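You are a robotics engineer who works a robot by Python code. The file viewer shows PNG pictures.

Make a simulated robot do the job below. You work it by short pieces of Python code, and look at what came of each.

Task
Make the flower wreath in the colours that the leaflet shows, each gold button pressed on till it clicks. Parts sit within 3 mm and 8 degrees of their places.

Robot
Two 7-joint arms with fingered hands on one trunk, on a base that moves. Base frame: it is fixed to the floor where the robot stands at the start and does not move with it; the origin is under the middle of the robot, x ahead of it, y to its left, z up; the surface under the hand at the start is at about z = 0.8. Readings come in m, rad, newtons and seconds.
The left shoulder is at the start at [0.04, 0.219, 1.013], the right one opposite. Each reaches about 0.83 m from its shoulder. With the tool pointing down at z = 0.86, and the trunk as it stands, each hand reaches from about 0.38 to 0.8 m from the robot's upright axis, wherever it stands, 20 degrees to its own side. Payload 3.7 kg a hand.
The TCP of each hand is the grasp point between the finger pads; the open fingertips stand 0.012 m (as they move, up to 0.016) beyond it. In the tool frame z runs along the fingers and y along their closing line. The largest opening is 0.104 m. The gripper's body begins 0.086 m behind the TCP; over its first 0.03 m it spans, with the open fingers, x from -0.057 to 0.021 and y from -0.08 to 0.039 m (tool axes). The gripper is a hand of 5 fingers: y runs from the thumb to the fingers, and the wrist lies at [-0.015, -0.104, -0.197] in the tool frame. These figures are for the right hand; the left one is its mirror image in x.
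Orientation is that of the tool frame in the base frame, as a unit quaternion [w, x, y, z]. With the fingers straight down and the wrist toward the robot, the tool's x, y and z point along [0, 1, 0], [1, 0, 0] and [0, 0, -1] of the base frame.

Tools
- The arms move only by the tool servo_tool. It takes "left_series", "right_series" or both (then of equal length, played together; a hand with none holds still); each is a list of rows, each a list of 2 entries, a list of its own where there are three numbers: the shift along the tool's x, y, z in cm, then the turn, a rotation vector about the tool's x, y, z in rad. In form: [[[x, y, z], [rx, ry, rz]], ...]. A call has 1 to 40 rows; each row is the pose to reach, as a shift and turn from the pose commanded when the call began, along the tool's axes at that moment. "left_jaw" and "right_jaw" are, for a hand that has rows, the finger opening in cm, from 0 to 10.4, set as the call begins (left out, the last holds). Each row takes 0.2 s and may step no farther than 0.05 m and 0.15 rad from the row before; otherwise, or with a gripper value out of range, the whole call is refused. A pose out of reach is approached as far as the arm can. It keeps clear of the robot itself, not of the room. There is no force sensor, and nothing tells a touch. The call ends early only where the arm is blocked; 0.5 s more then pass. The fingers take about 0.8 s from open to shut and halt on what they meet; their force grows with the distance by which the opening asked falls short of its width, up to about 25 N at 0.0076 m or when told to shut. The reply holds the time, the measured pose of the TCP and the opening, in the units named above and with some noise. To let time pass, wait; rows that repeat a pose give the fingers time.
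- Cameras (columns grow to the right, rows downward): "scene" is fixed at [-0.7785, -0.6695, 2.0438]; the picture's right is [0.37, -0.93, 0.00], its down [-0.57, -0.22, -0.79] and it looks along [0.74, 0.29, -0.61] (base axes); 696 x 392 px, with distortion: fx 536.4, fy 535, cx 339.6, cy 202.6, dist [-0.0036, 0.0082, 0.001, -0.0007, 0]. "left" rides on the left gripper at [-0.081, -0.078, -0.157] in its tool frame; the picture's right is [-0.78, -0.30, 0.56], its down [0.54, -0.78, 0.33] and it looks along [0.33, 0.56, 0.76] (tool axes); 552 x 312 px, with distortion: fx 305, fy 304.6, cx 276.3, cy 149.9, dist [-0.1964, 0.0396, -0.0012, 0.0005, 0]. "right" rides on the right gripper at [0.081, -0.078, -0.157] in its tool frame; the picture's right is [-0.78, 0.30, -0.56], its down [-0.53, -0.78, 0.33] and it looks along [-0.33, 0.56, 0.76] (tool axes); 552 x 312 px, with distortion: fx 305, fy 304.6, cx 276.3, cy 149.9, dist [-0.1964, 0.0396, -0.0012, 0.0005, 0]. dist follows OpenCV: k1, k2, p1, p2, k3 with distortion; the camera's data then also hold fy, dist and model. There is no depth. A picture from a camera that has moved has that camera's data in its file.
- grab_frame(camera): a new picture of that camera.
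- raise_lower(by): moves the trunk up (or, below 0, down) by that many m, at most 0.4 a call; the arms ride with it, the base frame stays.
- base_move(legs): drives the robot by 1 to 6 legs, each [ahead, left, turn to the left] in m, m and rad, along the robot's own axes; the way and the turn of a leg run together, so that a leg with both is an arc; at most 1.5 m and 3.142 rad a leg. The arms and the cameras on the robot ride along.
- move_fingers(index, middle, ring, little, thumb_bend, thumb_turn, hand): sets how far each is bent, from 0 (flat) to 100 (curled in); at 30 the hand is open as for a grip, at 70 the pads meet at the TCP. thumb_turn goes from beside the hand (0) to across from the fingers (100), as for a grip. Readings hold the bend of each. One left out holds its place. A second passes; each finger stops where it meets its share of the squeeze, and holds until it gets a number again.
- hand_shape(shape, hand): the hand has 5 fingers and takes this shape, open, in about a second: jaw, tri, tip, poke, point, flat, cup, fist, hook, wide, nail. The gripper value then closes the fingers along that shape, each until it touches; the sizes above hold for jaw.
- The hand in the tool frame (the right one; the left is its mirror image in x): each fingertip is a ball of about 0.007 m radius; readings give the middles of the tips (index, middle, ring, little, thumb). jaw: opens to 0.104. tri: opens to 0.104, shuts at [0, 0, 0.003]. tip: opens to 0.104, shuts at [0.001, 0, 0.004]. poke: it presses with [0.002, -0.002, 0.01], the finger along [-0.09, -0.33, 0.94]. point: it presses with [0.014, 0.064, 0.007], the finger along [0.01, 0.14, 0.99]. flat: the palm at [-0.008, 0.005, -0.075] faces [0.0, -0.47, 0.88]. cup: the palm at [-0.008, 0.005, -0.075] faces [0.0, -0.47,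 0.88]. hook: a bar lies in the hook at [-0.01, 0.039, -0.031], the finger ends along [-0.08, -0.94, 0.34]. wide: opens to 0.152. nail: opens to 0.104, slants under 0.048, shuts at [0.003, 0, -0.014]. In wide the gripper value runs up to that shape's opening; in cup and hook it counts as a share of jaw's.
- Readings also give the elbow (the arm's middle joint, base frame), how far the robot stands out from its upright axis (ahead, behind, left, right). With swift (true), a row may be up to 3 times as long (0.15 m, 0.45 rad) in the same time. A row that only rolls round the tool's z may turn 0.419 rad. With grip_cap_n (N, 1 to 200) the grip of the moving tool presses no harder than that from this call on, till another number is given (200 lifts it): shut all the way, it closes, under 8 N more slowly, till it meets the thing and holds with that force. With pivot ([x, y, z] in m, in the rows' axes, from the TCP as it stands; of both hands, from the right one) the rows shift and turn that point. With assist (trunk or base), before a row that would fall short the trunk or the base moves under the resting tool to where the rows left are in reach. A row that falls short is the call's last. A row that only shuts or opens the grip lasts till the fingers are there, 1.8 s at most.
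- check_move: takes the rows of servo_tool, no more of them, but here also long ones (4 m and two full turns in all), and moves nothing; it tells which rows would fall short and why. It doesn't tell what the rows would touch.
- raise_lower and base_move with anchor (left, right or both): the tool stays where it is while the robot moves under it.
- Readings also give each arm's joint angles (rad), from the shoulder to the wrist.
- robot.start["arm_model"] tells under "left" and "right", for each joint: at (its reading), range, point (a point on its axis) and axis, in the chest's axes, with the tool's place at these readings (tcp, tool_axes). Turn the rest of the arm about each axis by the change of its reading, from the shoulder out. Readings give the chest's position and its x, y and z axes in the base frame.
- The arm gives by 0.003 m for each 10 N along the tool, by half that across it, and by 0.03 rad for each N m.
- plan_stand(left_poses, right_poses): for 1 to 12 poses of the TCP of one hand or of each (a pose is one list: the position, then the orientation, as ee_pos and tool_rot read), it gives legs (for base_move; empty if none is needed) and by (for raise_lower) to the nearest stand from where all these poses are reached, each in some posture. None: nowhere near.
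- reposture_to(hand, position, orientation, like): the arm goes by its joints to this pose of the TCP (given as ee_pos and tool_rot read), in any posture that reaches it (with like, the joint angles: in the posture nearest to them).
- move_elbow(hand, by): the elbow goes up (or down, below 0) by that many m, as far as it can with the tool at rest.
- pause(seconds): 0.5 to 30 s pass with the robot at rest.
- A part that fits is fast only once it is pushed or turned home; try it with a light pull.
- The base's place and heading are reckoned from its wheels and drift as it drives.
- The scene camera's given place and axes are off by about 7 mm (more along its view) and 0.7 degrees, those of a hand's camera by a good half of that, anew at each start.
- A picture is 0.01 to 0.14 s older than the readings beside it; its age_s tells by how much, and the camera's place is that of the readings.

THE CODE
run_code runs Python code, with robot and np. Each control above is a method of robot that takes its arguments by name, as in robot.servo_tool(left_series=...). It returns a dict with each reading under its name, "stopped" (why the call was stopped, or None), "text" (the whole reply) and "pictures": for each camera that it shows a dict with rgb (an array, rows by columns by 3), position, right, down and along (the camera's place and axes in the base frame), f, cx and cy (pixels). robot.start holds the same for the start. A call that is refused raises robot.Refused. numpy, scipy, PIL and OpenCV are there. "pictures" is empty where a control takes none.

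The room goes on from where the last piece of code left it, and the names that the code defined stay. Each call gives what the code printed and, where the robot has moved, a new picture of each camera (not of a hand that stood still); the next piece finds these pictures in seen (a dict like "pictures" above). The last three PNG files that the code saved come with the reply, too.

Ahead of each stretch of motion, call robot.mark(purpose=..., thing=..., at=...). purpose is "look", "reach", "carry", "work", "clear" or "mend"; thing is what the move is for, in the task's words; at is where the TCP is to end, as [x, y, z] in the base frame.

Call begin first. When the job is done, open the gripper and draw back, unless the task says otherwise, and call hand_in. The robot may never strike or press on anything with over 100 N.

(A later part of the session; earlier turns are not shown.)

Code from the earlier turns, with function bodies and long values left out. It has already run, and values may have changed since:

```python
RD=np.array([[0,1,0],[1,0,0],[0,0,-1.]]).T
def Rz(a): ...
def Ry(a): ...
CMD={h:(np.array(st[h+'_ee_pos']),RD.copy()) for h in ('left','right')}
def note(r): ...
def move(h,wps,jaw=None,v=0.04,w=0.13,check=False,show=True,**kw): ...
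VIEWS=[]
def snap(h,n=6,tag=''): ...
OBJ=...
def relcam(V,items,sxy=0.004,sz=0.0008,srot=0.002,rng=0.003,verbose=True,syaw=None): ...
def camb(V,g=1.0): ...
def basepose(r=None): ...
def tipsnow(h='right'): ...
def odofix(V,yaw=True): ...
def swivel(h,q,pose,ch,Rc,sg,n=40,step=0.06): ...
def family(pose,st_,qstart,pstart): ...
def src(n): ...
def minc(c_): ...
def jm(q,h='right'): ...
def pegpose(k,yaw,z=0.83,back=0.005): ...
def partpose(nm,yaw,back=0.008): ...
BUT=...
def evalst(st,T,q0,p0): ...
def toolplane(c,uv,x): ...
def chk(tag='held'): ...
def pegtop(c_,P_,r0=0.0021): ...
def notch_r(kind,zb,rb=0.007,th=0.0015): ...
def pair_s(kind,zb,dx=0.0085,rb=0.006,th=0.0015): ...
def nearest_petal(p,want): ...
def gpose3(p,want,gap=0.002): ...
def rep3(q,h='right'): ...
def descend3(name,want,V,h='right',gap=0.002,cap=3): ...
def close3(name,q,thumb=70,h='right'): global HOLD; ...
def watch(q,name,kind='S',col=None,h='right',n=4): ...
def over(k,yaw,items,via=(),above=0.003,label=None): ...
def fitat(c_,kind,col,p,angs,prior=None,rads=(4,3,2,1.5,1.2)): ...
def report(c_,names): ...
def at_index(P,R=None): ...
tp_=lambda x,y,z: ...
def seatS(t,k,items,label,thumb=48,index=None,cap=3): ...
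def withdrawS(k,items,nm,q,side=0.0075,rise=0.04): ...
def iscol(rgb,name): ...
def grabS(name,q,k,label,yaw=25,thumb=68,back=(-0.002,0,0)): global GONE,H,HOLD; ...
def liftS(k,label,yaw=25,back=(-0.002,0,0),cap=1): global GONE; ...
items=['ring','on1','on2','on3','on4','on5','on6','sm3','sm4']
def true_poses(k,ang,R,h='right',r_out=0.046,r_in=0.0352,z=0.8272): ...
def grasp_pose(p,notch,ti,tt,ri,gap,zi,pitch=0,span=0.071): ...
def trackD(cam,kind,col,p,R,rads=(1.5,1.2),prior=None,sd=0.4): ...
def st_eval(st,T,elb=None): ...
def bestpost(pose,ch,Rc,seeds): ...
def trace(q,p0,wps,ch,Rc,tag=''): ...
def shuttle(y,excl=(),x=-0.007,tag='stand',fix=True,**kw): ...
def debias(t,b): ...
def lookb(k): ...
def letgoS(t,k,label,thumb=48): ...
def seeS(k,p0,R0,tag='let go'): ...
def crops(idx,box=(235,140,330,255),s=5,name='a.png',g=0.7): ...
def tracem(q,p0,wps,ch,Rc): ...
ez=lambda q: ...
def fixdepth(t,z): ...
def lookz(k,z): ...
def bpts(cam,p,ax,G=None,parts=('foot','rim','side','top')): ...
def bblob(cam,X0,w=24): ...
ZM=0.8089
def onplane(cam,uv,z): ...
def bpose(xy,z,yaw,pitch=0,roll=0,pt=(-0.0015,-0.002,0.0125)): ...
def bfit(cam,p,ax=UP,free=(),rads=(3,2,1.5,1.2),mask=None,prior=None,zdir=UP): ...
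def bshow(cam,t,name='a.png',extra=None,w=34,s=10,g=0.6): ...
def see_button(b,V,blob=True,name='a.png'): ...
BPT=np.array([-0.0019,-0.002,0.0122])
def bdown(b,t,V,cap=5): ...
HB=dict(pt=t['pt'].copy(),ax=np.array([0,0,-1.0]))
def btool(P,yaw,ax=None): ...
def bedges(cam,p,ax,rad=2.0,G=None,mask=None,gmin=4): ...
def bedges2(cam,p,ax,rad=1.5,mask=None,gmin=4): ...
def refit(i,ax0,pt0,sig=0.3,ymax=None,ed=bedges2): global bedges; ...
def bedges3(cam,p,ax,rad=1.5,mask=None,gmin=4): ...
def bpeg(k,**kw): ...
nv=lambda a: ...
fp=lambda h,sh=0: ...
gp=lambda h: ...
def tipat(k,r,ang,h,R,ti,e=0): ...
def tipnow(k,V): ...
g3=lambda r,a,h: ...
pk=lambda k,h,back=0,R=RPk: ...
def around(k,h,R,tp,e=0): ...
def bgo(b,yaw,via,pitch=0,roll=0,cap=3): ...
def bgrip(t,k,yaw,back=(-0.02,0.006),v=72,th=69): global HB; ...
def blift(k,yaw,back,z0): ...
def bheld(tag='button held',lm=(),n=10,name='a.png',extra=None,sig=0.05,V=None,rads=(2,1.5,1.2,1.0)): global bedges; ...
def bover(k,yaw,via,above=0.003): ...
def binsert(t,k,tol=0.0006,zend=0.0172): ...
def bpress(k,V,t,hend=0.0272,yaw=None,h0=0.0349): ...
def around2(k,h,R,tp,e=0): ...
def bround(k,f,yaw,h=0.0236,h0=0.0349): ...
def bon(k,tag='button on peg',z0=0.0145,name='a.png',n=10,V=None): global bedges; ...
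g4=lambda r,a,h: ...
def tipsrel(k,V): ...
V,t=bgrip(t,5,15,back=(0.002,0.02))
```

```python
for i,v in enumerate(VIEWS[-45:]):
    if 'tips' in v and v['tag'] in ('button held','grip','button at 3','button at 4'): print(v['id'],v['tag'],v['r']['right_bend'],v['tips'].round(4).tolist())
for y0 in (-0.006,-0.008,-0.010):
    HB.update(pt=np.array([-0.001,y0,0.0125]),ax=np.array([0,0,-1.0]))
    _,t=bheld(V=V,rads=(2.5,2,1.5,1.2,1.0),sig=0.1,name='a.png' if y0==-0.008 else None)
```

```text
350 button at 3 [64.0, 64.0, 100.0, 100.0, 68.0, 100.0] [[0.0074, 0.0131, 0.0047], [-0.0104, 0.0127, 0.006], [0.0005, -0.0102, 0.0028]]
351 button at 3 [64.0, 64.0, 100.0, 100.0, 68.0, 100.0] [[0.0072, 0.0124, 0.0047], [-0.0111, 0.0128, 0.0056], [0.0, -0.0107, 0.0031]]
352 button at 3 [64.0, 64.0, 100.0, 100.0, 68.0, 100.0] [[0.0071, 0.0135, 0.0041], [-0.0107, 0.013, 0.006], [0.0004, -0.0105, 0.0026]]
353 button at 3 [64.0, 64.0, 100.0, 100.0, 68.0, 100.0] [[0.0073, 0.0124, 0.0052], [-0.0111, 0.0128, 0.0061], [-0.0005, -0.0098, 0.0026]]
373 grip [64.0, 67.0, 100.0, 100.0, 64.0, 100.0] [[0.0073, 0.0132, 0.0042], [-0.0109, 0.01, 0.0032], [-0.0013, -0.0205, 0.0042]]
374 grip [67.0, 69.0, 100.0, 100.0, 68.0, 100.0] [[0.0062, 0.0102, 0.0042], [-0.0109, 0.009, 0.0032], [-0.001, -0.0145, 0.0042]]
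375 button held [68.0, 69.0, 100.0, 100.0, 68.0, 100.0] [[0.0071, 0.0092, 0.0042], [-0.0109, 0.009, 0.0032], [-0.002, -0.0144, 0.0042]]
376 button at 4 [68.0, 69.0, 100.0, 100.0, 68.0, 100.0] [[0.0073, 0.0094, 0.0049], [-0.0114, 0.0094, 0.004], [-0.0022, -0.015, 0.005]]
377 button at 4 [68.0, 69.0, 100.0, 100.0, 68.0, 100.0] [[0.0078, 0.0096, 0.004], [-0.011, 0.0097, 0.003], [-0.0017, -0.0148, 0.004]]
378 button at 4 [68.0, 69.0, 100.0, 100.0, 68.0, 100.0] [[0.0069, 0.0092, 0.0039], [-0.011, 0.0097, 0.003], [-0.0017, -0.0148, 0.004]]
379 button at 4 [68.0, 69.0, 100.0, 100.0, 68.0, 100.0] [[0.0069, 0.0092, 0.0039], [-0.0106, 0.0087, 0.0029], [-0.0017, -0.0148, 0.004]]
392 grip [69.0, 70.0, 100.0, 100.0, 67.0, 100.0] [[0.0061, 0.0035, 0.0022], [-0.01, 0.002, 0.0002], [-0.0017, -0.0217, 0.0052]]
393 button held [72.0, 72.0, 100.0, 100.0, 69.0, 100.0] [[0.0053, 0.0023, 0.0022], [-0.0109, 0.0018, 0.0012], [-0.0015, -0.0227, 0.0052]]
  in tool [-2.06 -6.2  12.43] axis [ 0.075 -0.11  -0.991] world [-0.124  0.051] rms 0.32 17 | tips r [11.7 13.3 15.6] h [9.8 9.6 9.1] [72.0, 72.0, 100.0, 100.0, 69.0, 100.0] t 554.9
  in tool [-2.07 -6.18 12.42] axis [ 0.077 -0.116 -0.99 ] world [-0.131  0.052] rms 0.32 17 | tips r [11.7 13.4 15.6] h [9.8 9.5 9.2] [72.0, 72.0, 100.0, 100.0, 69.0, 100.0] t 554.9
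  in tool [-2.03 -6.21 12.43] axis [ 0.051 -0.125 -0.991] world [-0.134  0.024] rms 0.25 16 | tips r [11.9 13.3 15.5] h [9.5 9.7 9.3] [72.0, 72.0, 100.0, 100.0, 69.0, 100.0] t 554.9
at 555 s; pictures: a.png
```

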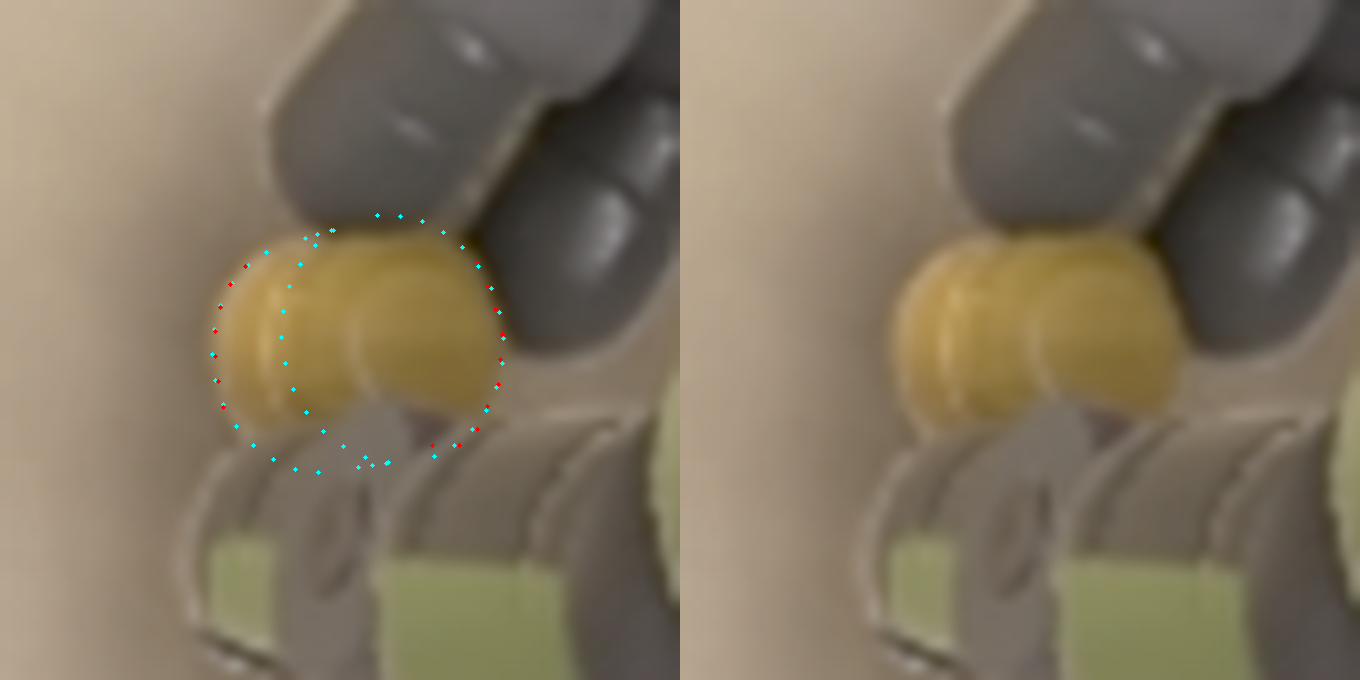

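```python
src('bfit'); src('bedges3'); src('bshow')
crops([391,393,375,379],box=(248,182,298,232),s=13,g=0.65)
```

```text
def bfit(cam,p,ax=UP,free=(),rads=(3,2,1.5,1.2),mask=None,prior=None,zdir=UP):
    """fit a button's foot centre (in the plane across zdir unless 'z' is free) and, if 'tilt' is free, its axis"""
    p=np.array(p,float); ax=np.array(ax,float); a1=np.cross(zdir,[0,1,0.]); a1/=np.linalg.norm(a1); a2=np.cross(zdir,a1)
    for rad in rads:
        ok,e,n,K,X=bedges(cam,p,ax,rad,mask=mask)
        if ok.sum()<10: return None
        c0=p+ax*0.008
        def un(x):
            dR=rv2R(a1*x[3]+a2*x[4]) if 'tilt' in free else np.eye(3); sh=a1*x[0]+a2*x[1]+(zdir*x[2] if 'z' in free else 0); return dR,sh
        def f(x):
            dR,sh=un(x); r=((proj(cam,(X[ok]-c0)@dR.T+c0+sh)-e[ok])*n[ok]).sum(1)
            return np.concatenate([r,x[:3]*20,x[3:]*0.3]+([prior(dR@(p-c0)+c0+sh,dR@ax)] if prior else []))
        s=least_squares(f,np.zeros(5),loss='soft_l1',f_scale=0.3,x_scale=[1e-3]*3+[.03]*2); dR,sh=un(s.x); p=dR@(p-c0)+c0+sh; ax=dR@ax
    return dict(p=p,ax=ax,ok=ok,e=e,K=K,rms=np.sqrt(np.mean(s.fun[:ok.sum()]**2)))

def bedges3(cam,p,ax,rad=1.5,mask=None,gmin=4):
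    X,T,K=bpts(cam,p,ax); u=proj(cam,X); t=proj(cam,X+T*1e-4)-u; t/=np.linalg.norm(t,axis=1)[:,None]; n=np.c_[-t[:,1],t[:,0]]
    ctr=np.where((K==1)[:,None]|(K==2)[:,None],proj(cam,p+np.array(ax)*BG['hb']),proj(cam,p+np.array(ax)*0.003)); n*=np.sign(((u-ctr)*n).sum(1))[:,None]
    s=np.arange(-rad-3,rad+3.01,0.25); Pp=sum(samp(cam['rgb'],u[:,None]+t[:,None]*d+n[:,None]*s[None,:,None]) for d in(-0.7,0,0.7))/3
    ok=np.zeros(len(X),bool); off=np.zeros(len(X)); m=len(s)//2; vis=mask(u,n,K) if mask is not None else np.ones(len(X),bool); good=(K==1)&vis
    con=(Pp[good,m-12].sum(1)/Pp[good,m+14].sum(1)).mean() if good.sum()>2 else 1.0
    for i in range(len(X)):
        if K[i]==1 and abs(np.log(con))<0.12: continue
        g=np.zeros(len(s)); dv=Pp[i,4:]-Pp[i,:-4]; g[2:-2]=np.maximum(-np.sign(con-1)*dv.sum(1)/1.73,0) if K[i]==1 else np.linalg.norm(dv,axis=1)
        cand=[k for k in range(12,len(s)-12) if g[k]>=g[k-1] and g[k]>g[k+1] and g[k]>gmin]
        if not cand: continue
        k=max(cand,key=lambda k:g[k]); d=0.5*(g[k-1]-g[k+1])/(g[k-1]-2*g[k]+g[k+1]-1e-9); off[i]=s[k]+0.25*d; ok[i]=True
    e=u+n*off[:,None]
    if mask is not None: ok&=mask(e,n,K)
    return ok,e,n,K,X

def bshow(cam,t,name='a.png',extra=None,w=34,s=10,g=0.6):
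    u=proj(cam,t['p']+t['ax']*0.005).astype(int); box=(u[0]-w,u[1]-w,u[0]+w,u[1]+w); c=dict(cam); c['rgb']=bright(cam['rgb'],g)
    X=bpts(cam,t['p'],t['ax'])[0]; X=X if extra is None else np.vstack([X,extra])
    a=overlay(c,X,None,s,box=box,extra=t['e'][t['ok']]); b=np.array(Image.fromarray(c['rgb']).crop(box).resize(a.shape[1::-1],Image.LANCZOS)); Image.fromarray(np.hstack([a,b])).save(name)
at 555 s; pictures: a.png
```

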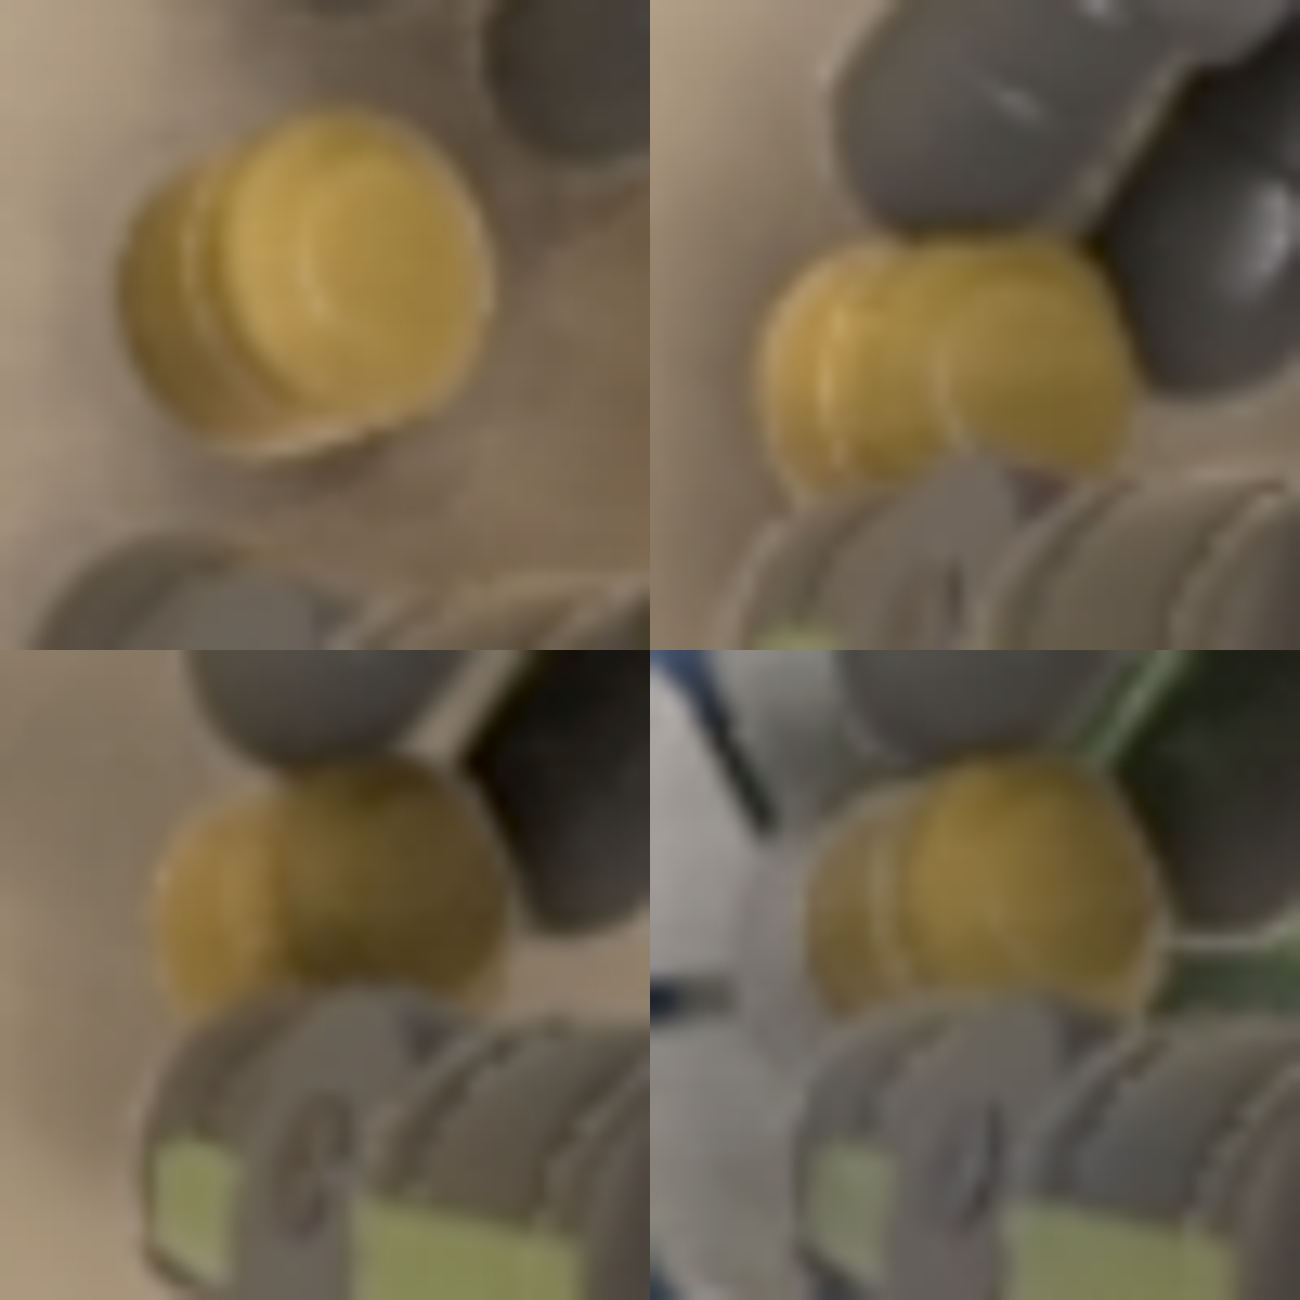

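```python
HB.update(pt=np.array([-0.002,-0.0062,0.0124]),ax=nv(np.array([0.0,-0.13,-1.0])))
_,t=bheld(V=V,rads=(1.5,1.2,1.0),sig=0.015,name=None); HB.update(pt=t['pt'],ax=t['axt'])
V,t=bover(5,15,[])
```

```text
in tool [-1.79 -6.17 12.4 ] axis [ 0.008 -0.129 -0.992] world [-0.129 -0.019] rms 0.28 16 | tips r [12.  13.2 15.5] h [ 9.1 10.   9.3] [72.0, 72.0, 100.0, 100.0, 69.0, 100.0] t 554.9
right err 0.0001 {'leaf': 0.22, 'wall': 0.385, 'box': 0.612, 'body': 0.217, 'table': 0.129, 'cam': 0.059} q [ 0.6   1.51 -1.17  2.01  0.66 -1.02  1.62] elbow [ 0.377 -0.352  1.189]
t 557.4 stopped None base [-0.1177, -0.1289, 1.011] chest [-0.1167, -0.1263, 1.2158]
  right [ 0.4651654 -0.0591982  0.8534   ] err mm [-0.1  0.   0.5] rot err [-0.003  0.003  0.   ] w 0.0117 elbow [0.3729, -0.3567, 1.1975] q [0.634, 1.536, -1.169, 2.044, 0.7, -1.047, 1.595]
  landmarks [('ring', 79), ('on2', 33), ('on3', 38), ('on4', 75), ('on5', 50), ('on6', 49), ('sm3', 55), ('sm4', 100), ('sm6', 90), ('sm2', 47), ('sm5', 56)] rms 0.35 d [-0.5 -0.3  0.4 -0.7 -0.2  2.7]
  in tool [-2.51 -5.38 12.13] axis [ 0.221 -0.185 -0.958] world [-0.112  0.192] rms 0.29 20 | tips r [10.8 13.8 15.3] h [10.5  8.2 10.5] [72.0, 72.0, 100.0, 100.0, 69.0, 100.0] t 557.4
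  foot-peg [ 0.77 -0.13 24.42] rigid [-0.21  0.35 24.26] tool-CMD [-0.21  0.4   0.64]
at 557 s; pictures: scene, right, a.png
```

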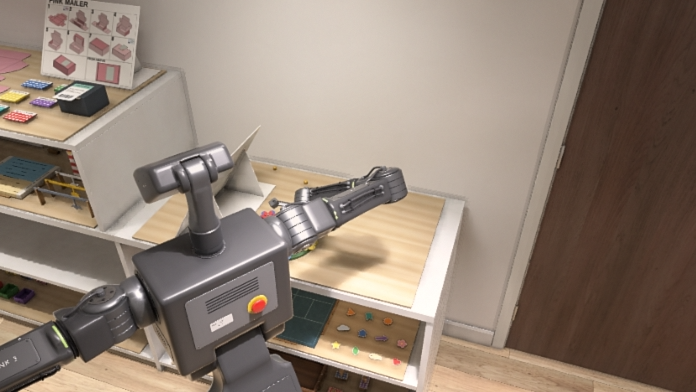

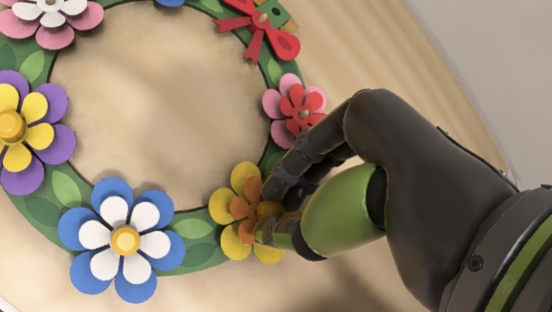

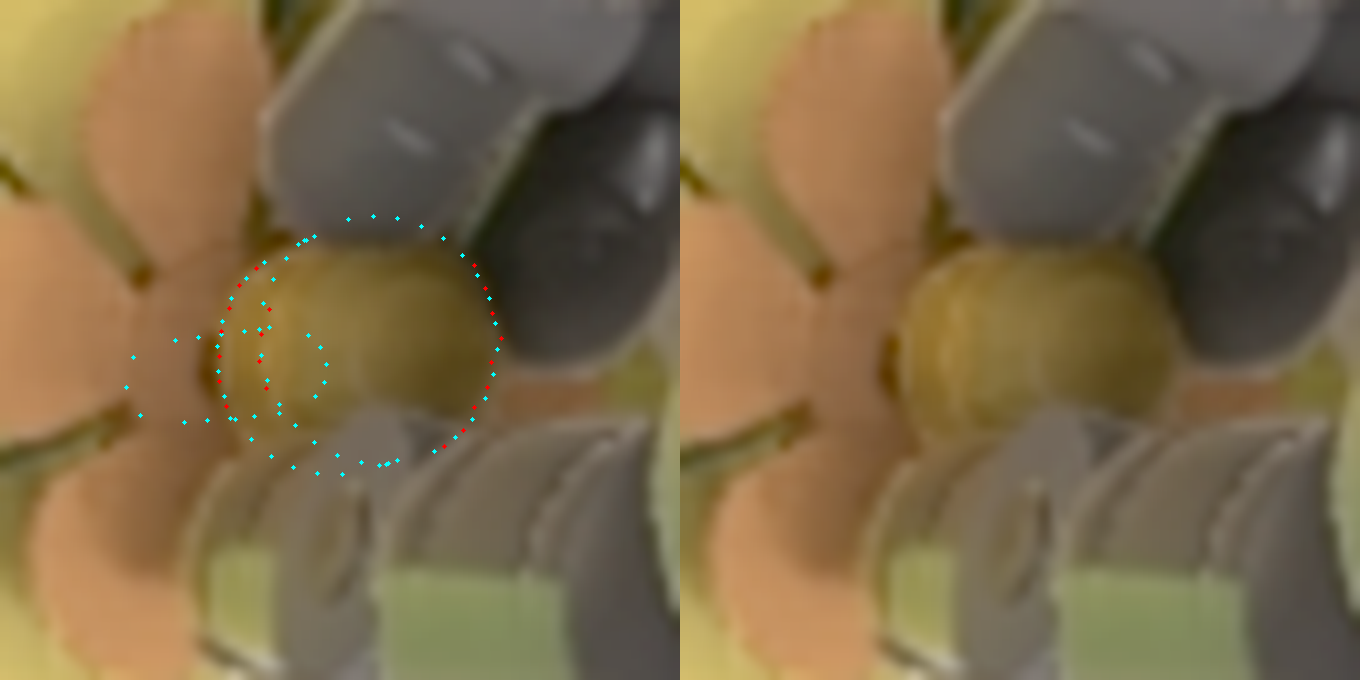

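```python
_bpeg0=bpeg
def bpeg(k,**kw):
    kw.setdefault('sig',0.012); return _bpeg0(k,**kw)
V,t=binsert(t,5)
```

```text
landmarks [('ring', 79), ('on2', 30), ('on3', 37), ('on4', 75), ('on5', 52), ('on6', 46), ('sm3', 54), ('sm4', 100), ('sm6', 87), ('sm2', 37), ('sm5', 52)] rms 0.35 d [-0.8 -0.1  0.4  0.4 -0.4  2.9]
  in tool [-2.24 -5.9  12.33] axis [ 0.162 -0.093 -0.982] world [-0.005  0.159] rms 0.43 17 | tips r [10.9 13.  16.1] h [11.1  9.7  9.2] [72.0, 72.0, 100.0, 100.0, 69.0, 100.0] t 558.2
  foot-peg [ 0.57 -0.3  21.22] rigid [ 0.19  0.06 21.18] tool-CMD [-0.09  0.15  0.53]
  landmarks [('ring', 76), ('on2', 29), ('on3', 36), ('on4', 75), ('on5', 50), ('on6', 44), ('sm3', 51), ('sm4', 101), ('sm6', 83), ('sm2', 35), ('sm5', 45)] rms 0.34 d [-0.4  0.   0.4  0.2 -0.2  3.2]
  in tool [-2.04 -6.1  12.39] axis [ 0.    -0.138 -0.99 ] world [-0.005 -0.008] rms 0.46 22 | tips r [12.2 12.4 15.5] h [ 9.7 10.9 10. ] [72.0, 72.0, 100.0, 100.0, 69.0, 100.0] t 558.9
  foot-peg [ 0.21  0.63 17.53] rigid [ 0.07  0.85 17.53] tool-CMD [-0.14  0.77  0.86]
ENTERED
at 559 s; pictures: scene, right, a.png
```

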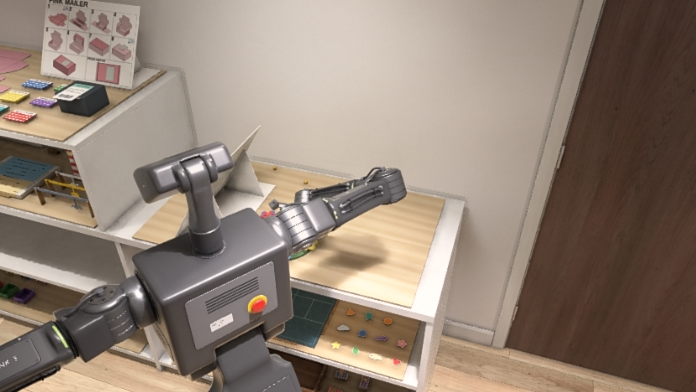

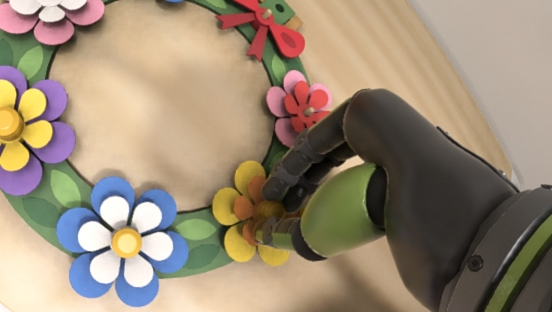

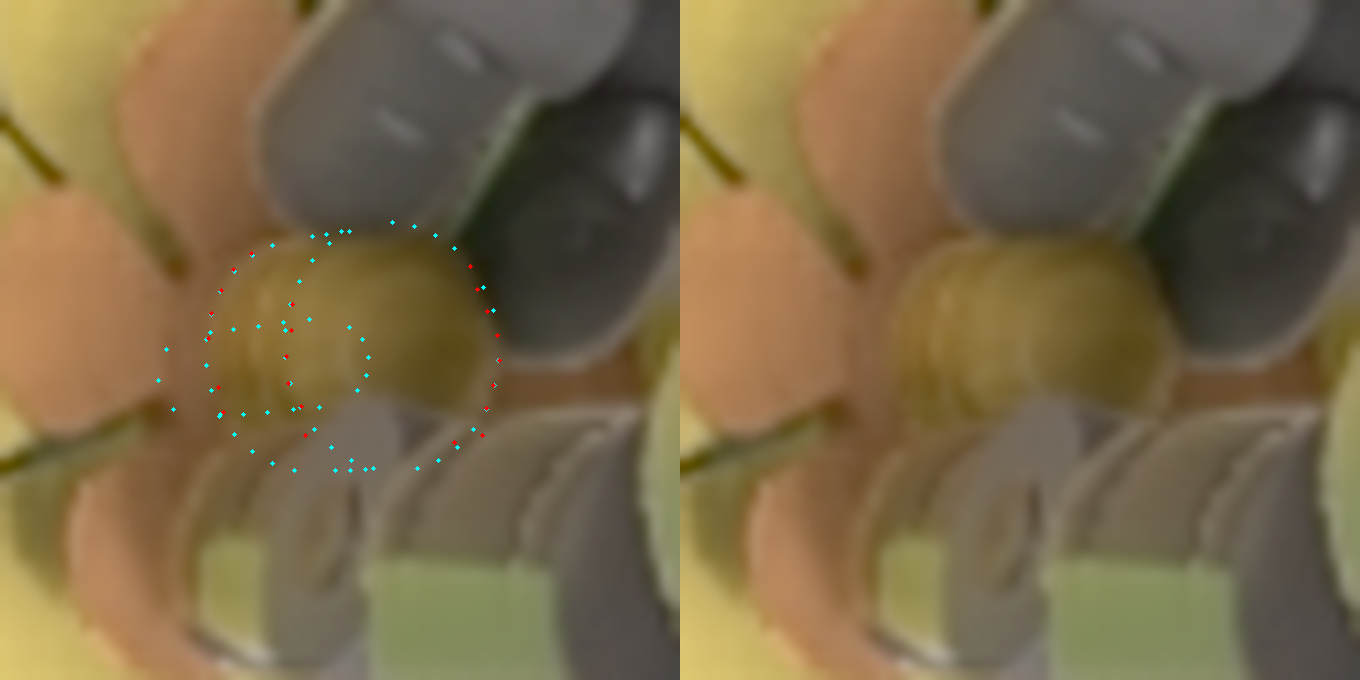

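```python
r=note(robot.move_fingers(hand='right',index=67,middle=67,thumb_bend=58)); print(r['right_bend'],tipsnow()[[0,1,4]].round(4).tolist())
V,t=bon(5,z0=0.0150); report(camb(V),['on5','sm5'])
for v in VIEWS[380:387]:
    print(v['id'],v['tag']); report(camb(v),['sm4'])
```

```text
[68.0, 67.0, 100.0, 100.0, 57.0, 100.0] [[0.0061, 0.0095, 0.0035], [-0.0104, 0.0092, 0.0034], [0.0006, -0.0277, 0.0022]]
  button on 5 [ 0.09  0.24 14.31] rms 0.28 38 tips r [18.5 18.3 20.3] z [25.1 25.1 31.1] tool-CMD [-0.3  0.5  1.6]
  on5 [0.1 0.2 6.3] ang 2.4 was 2.0 rms 0.3 48
  sm5 [ 0.9  0.2 12.3] ang 5.1 was 4.0 rms 0.54 59
380 let go
  sm4 [ 0.5  0.3 12.4] ang 0.1 was 4.5 rms 0.3 51
381 pressing
  sm4 [ 0.2  0.5 12.4] ang -5.8 was 4.5 rms 0.35 60
382 after press
  sm4 [ 0.1  0.3 12.4] ang -6.2 was 4.5 rms 0.27 67
383 round button
  sm4 [-0.3  0.8 12.4] ang -6.9 was 4.5 rms 0.44 45
384 pinch
  sm4 [-0.3  0.3 12.4] ang -9.6 was 4.5 rms 0.43 53
385 pull
  sm4 [ 0.1  0.4 12.4] ang -8.2 was 4.5 rms 0.49 54
386 after pull
  sm4 [ 0.   0.5 12.4] ang -8.6 was 4.5 rms 0.33 55
at 560 s; pictures: scene, right, a.png
```

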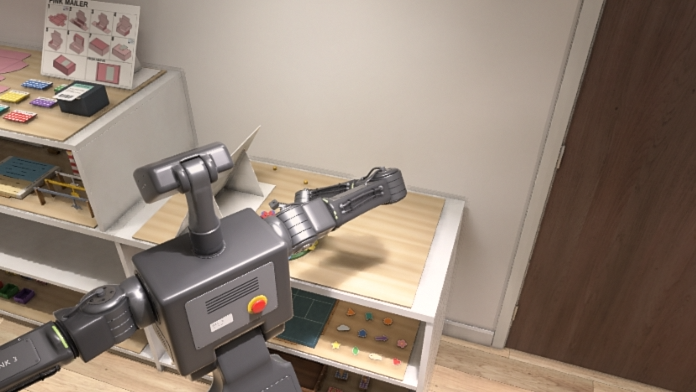

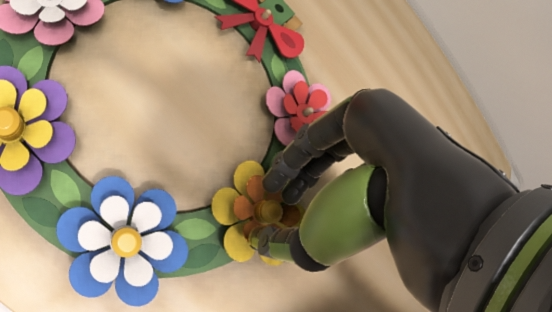

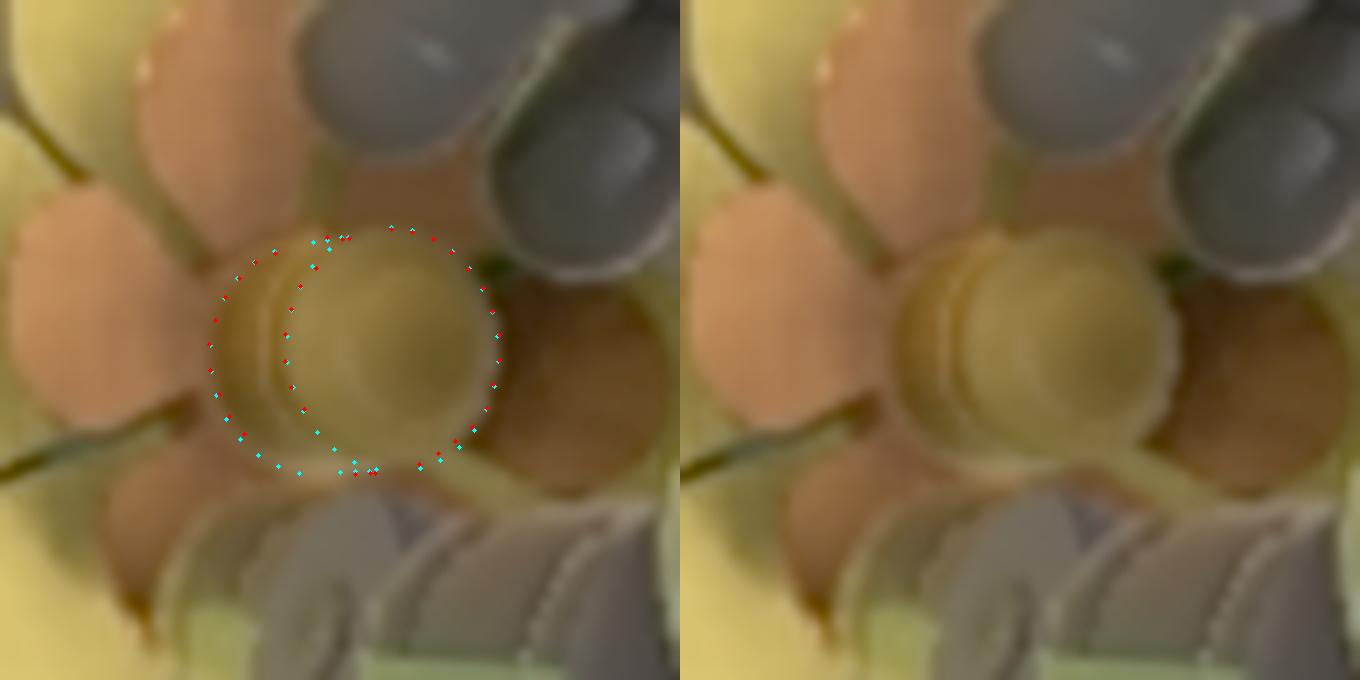

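```python
OBJ['sm5'][2][3]=np.radians(4.5)
V,t,fpr=bpress(5,V,t); report(camb(V),['on5','sm5'])
```

```text
[70.0, 67.0, 100.0, 100.0, 58.0, 100.0] [0.0059, 0.0074, 0.003] None
  button on 5 [ 0.08  0.28 13.51] rms 0.23 34 tips r [ 1.2 17.3 32.2] z [34.7 32.7 38.4] tool-CMD [1.8 1.  6.4]
  on5 [0.  0.  6.4] ang 2.0 was 2.0 rms 0.26 48
  sm5 [ 0.4 -0.1 12.3] ang 4.2 was 4.5 rms 0.45 78
at 562 s; pictures: scene, right, a.png
```

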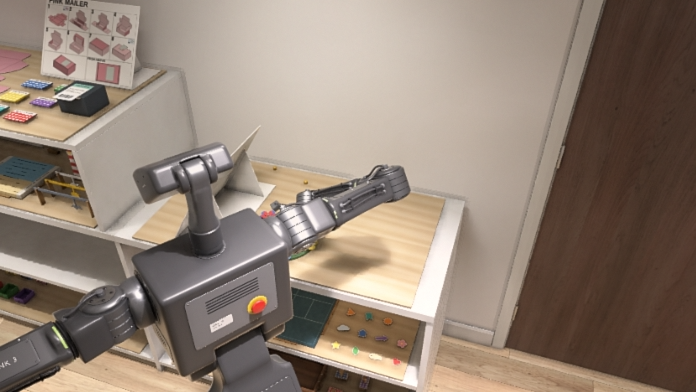

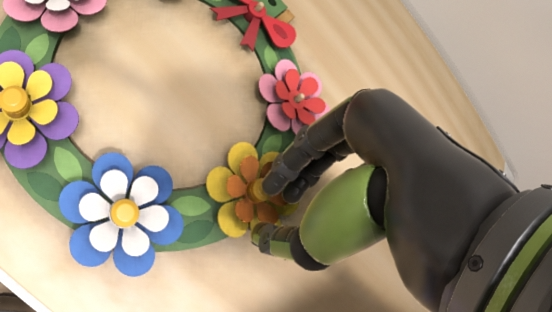

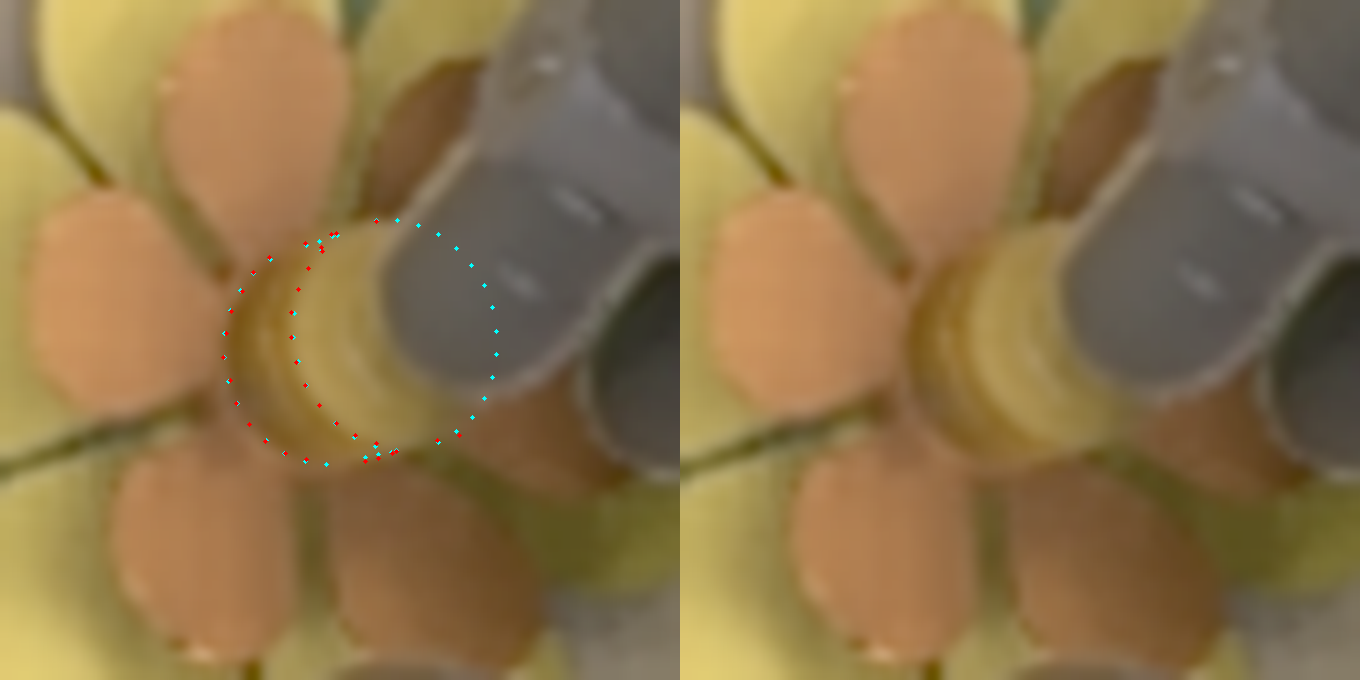

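```python
def bround2(k,f,yaw,h=0.0262,h0=0.0349,pitch=-1):
    R=Rz(yaw)@Ry(pitch)@RD
    r=move('right',[f(h0-0.003),f(h0+0.004)],show=False); tp=tipsnow()[[0,1,4]]
    (pg,rv,rt)=around2(k,h,R,tp)
    if rv<0.0152 or rv>0.0178 or tp[:2,1].mean()<0.011:
        r=note(robot.move_fingers(hand='right',index=64,middle=64,thumb_bend=63)); tp=tipsnow()[[0,1,4]]
    V=snap('right',8,'after press'); V['tips']=tp; relcam(V,items,verbose=False); V,t=bon(k,V=V,z0=0.0138,name='b.png'); e_=(camb(V)['tool'][0]-CMD['right'][0])
    (pg,rv,rt)=around2(k,h,R,tp,e_); print('  radii',round(rv*1000,1),round(rt*1000,1),r['right_bend'],tp.round(4).tolist())
    if t is None or t['o'][2]>0.0139: print('CHECK HEIGHT'); return V,t
    if rv<0.0150 or rv>0.0185: print('RESET FINGERS'); return V,t
    robot.mark(purpose='work',thing='gold button',at=(pg[0]+[0,0,0.003]).tolist())
    r=move('right',[(pg[0]+[0,0,0.0125],R),(pg[0]+[0,0,0.004],R),pg],grip_cap_n=5,show=False)
    return bon(k,'round button',z0=0.0138)
V,t=bround2(5,fpr,15); report(camb(V),['on5','sm5'])
```

```text
button on 5 [ 0.13  0.32 13.41] rms 0.28 36 tips r [ 5.1 17.6 27.2] z [36.9 36.9 42.9] tool-CMD [-0.9  0.7  0.4]
  radii 16.8 18.0 [64.0, 64.0, 100.0, 100.0, 64.0, 100.0] [[0.0058, 0.0148, 0.0052], [-0.011, 0.0154, 0.005], [-0.0001, -0.0174, 0.0033]]
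  button on 5 [ 0.12  0.31 13.29] rms 0.24 32 tips r [16.5 17.3 18.2] z [25.5 25.5 26.5] tool-CMD [-0.6 -0.4  0.2]
  on5 [-0.1 -0.   6.3] ang 2.0 was 2.0 rms 0.37 45
  sm5 [ 0.4 -0.1 12.4] ang 5.2 was 4.5 rms 0.46 50
at 565 s; pictures: scene, right, b.png, a.png
```

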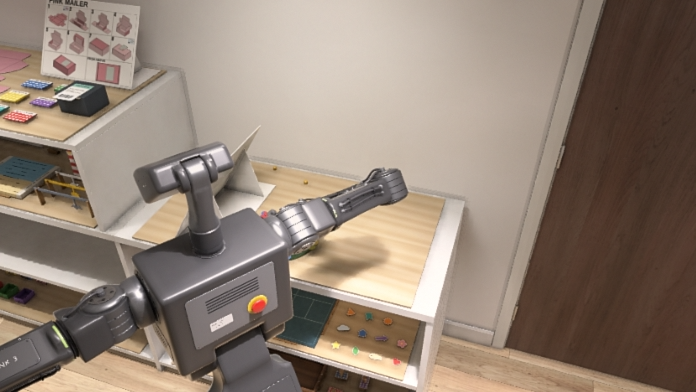

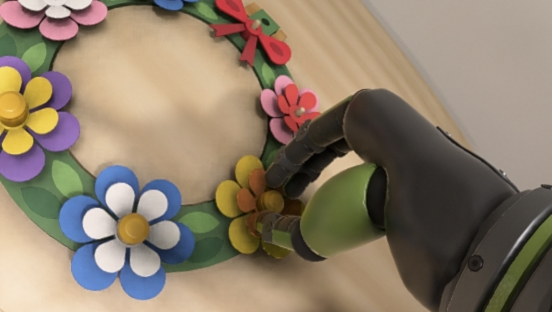

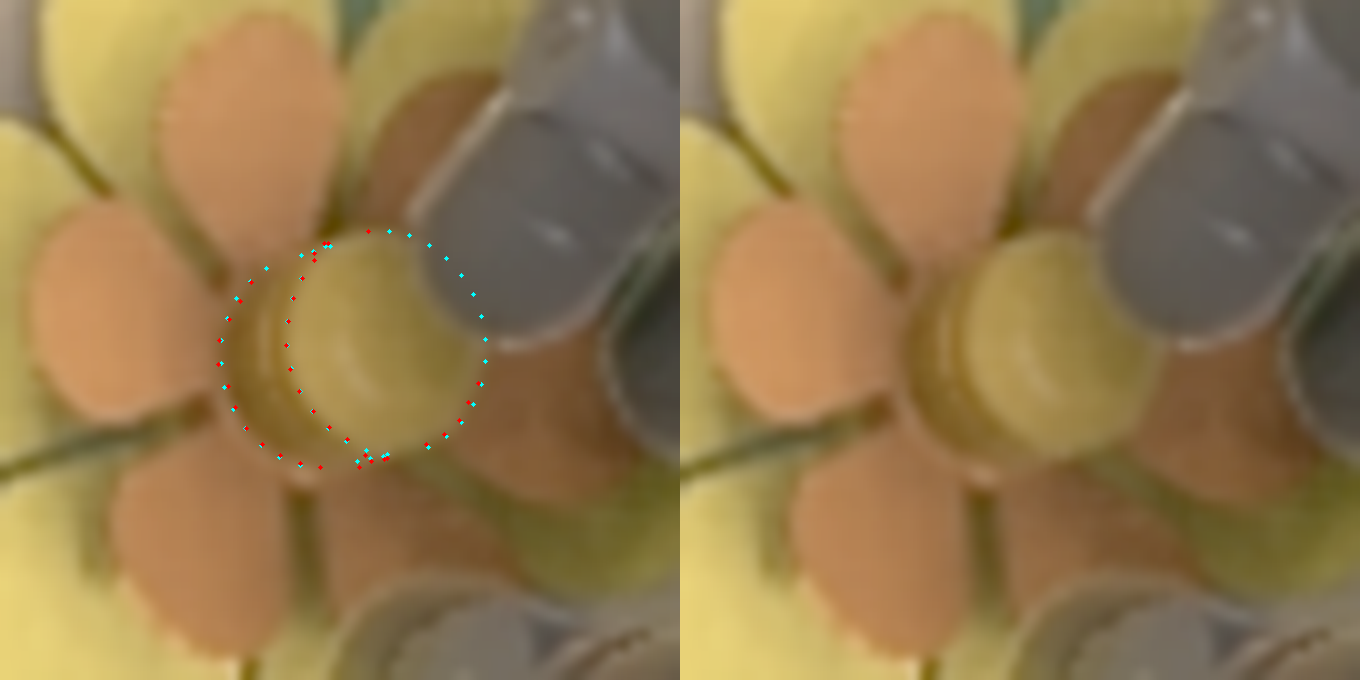

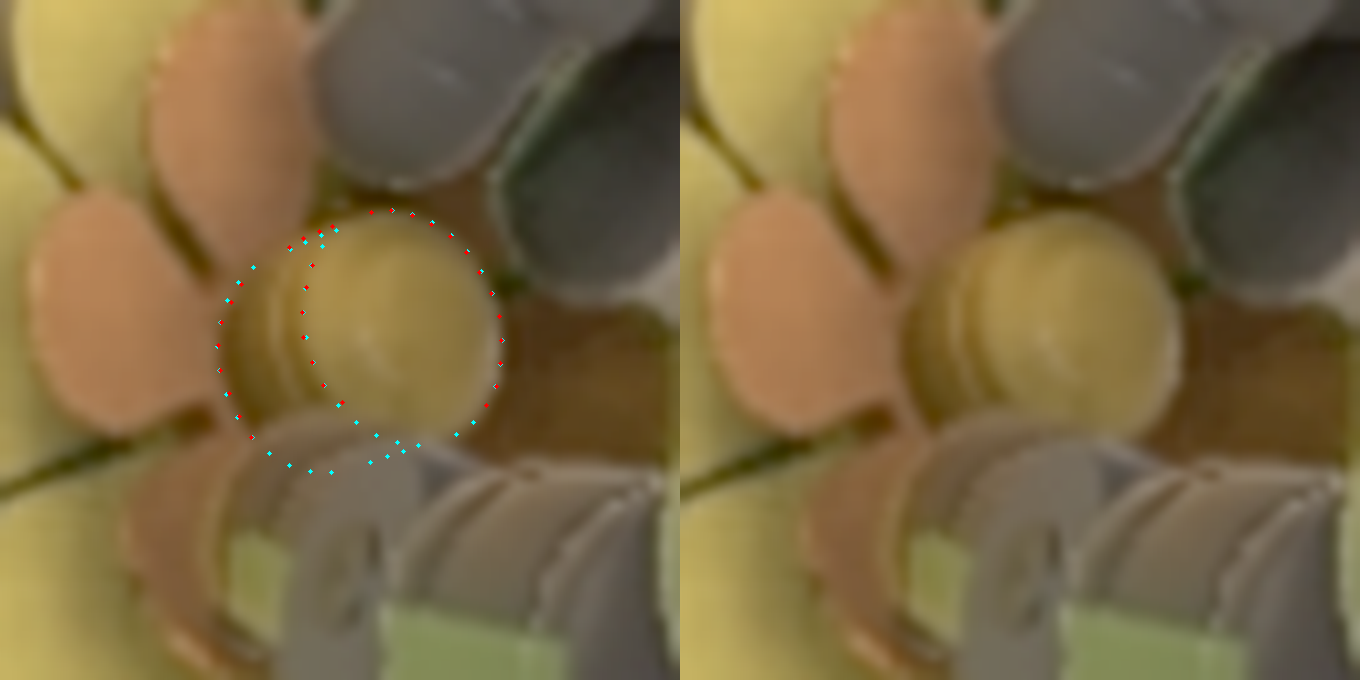

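```python
def bpull(k):
    r=note(robot.move_fingers(hand='right',index=69,middle=69,thumb_bend=69)); V,t=bon(k,'pinch',z0=0.0138,name=None); i0=V['id']
    p,R=CMD['right']; r=move('right',[(p+[0,0,0.0035],R)],show=False,grip_cap_n=5); V,t=bon(k,'pull',z0=0.0138,name=None)
    if t is not None and t['o'][2]>0.0142: print('CAME UP?'); crops([i0-1,i0,i0+1],name='b.png'); return V,t
    if t is None: 
        print('not measured under the fingers')
    robot.mark(purpose='clear',thing='gold button',at=(p+[0,0,0.06]).tolist())
    r=note(robot.move_fingers(hand='right',index=62,middle=62,thumb_bend=57)); V,t=bon(k,'after pull',z0=0.0138); crops([i0-1,i0,i0+1,i0+2],name='b.png'); return V,t
V,t=bpull(5); report(camb(V),['on5','sm5'])
```

```text
button on 5 [ 0.09  0.28 13.5 ] rms 0.31 13 tips r [13.6 13.2 13. ] z [25.4 26.4 26.4] tool-CMD [-1.7 -0.5  1.1]
  button on 5 [ 0.08  0.24 13.54] rms 0.27 13 tips r [11.2 12.1 11.6] z [29.7 29.7 29.7] tool-CMD [-0.3  0.3  0.9]
  button on 5 [ 0.13  0.31 13.45] rms 0.28 46 tips r [15.5 16.  24.2] z [30.1 30.1 29.2] tool-CMD [-0.7  0.3  0.4]
  on5 [0.  0.1 6.3] ang 2.3 was 2.0 rms 0.43 48
  sm5 [ 0.2 -0.2 12.4] ang 4.4 was 4.5 rms 0.42 59
at 568 s; pictures: scene, right, a.png, b.png
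```

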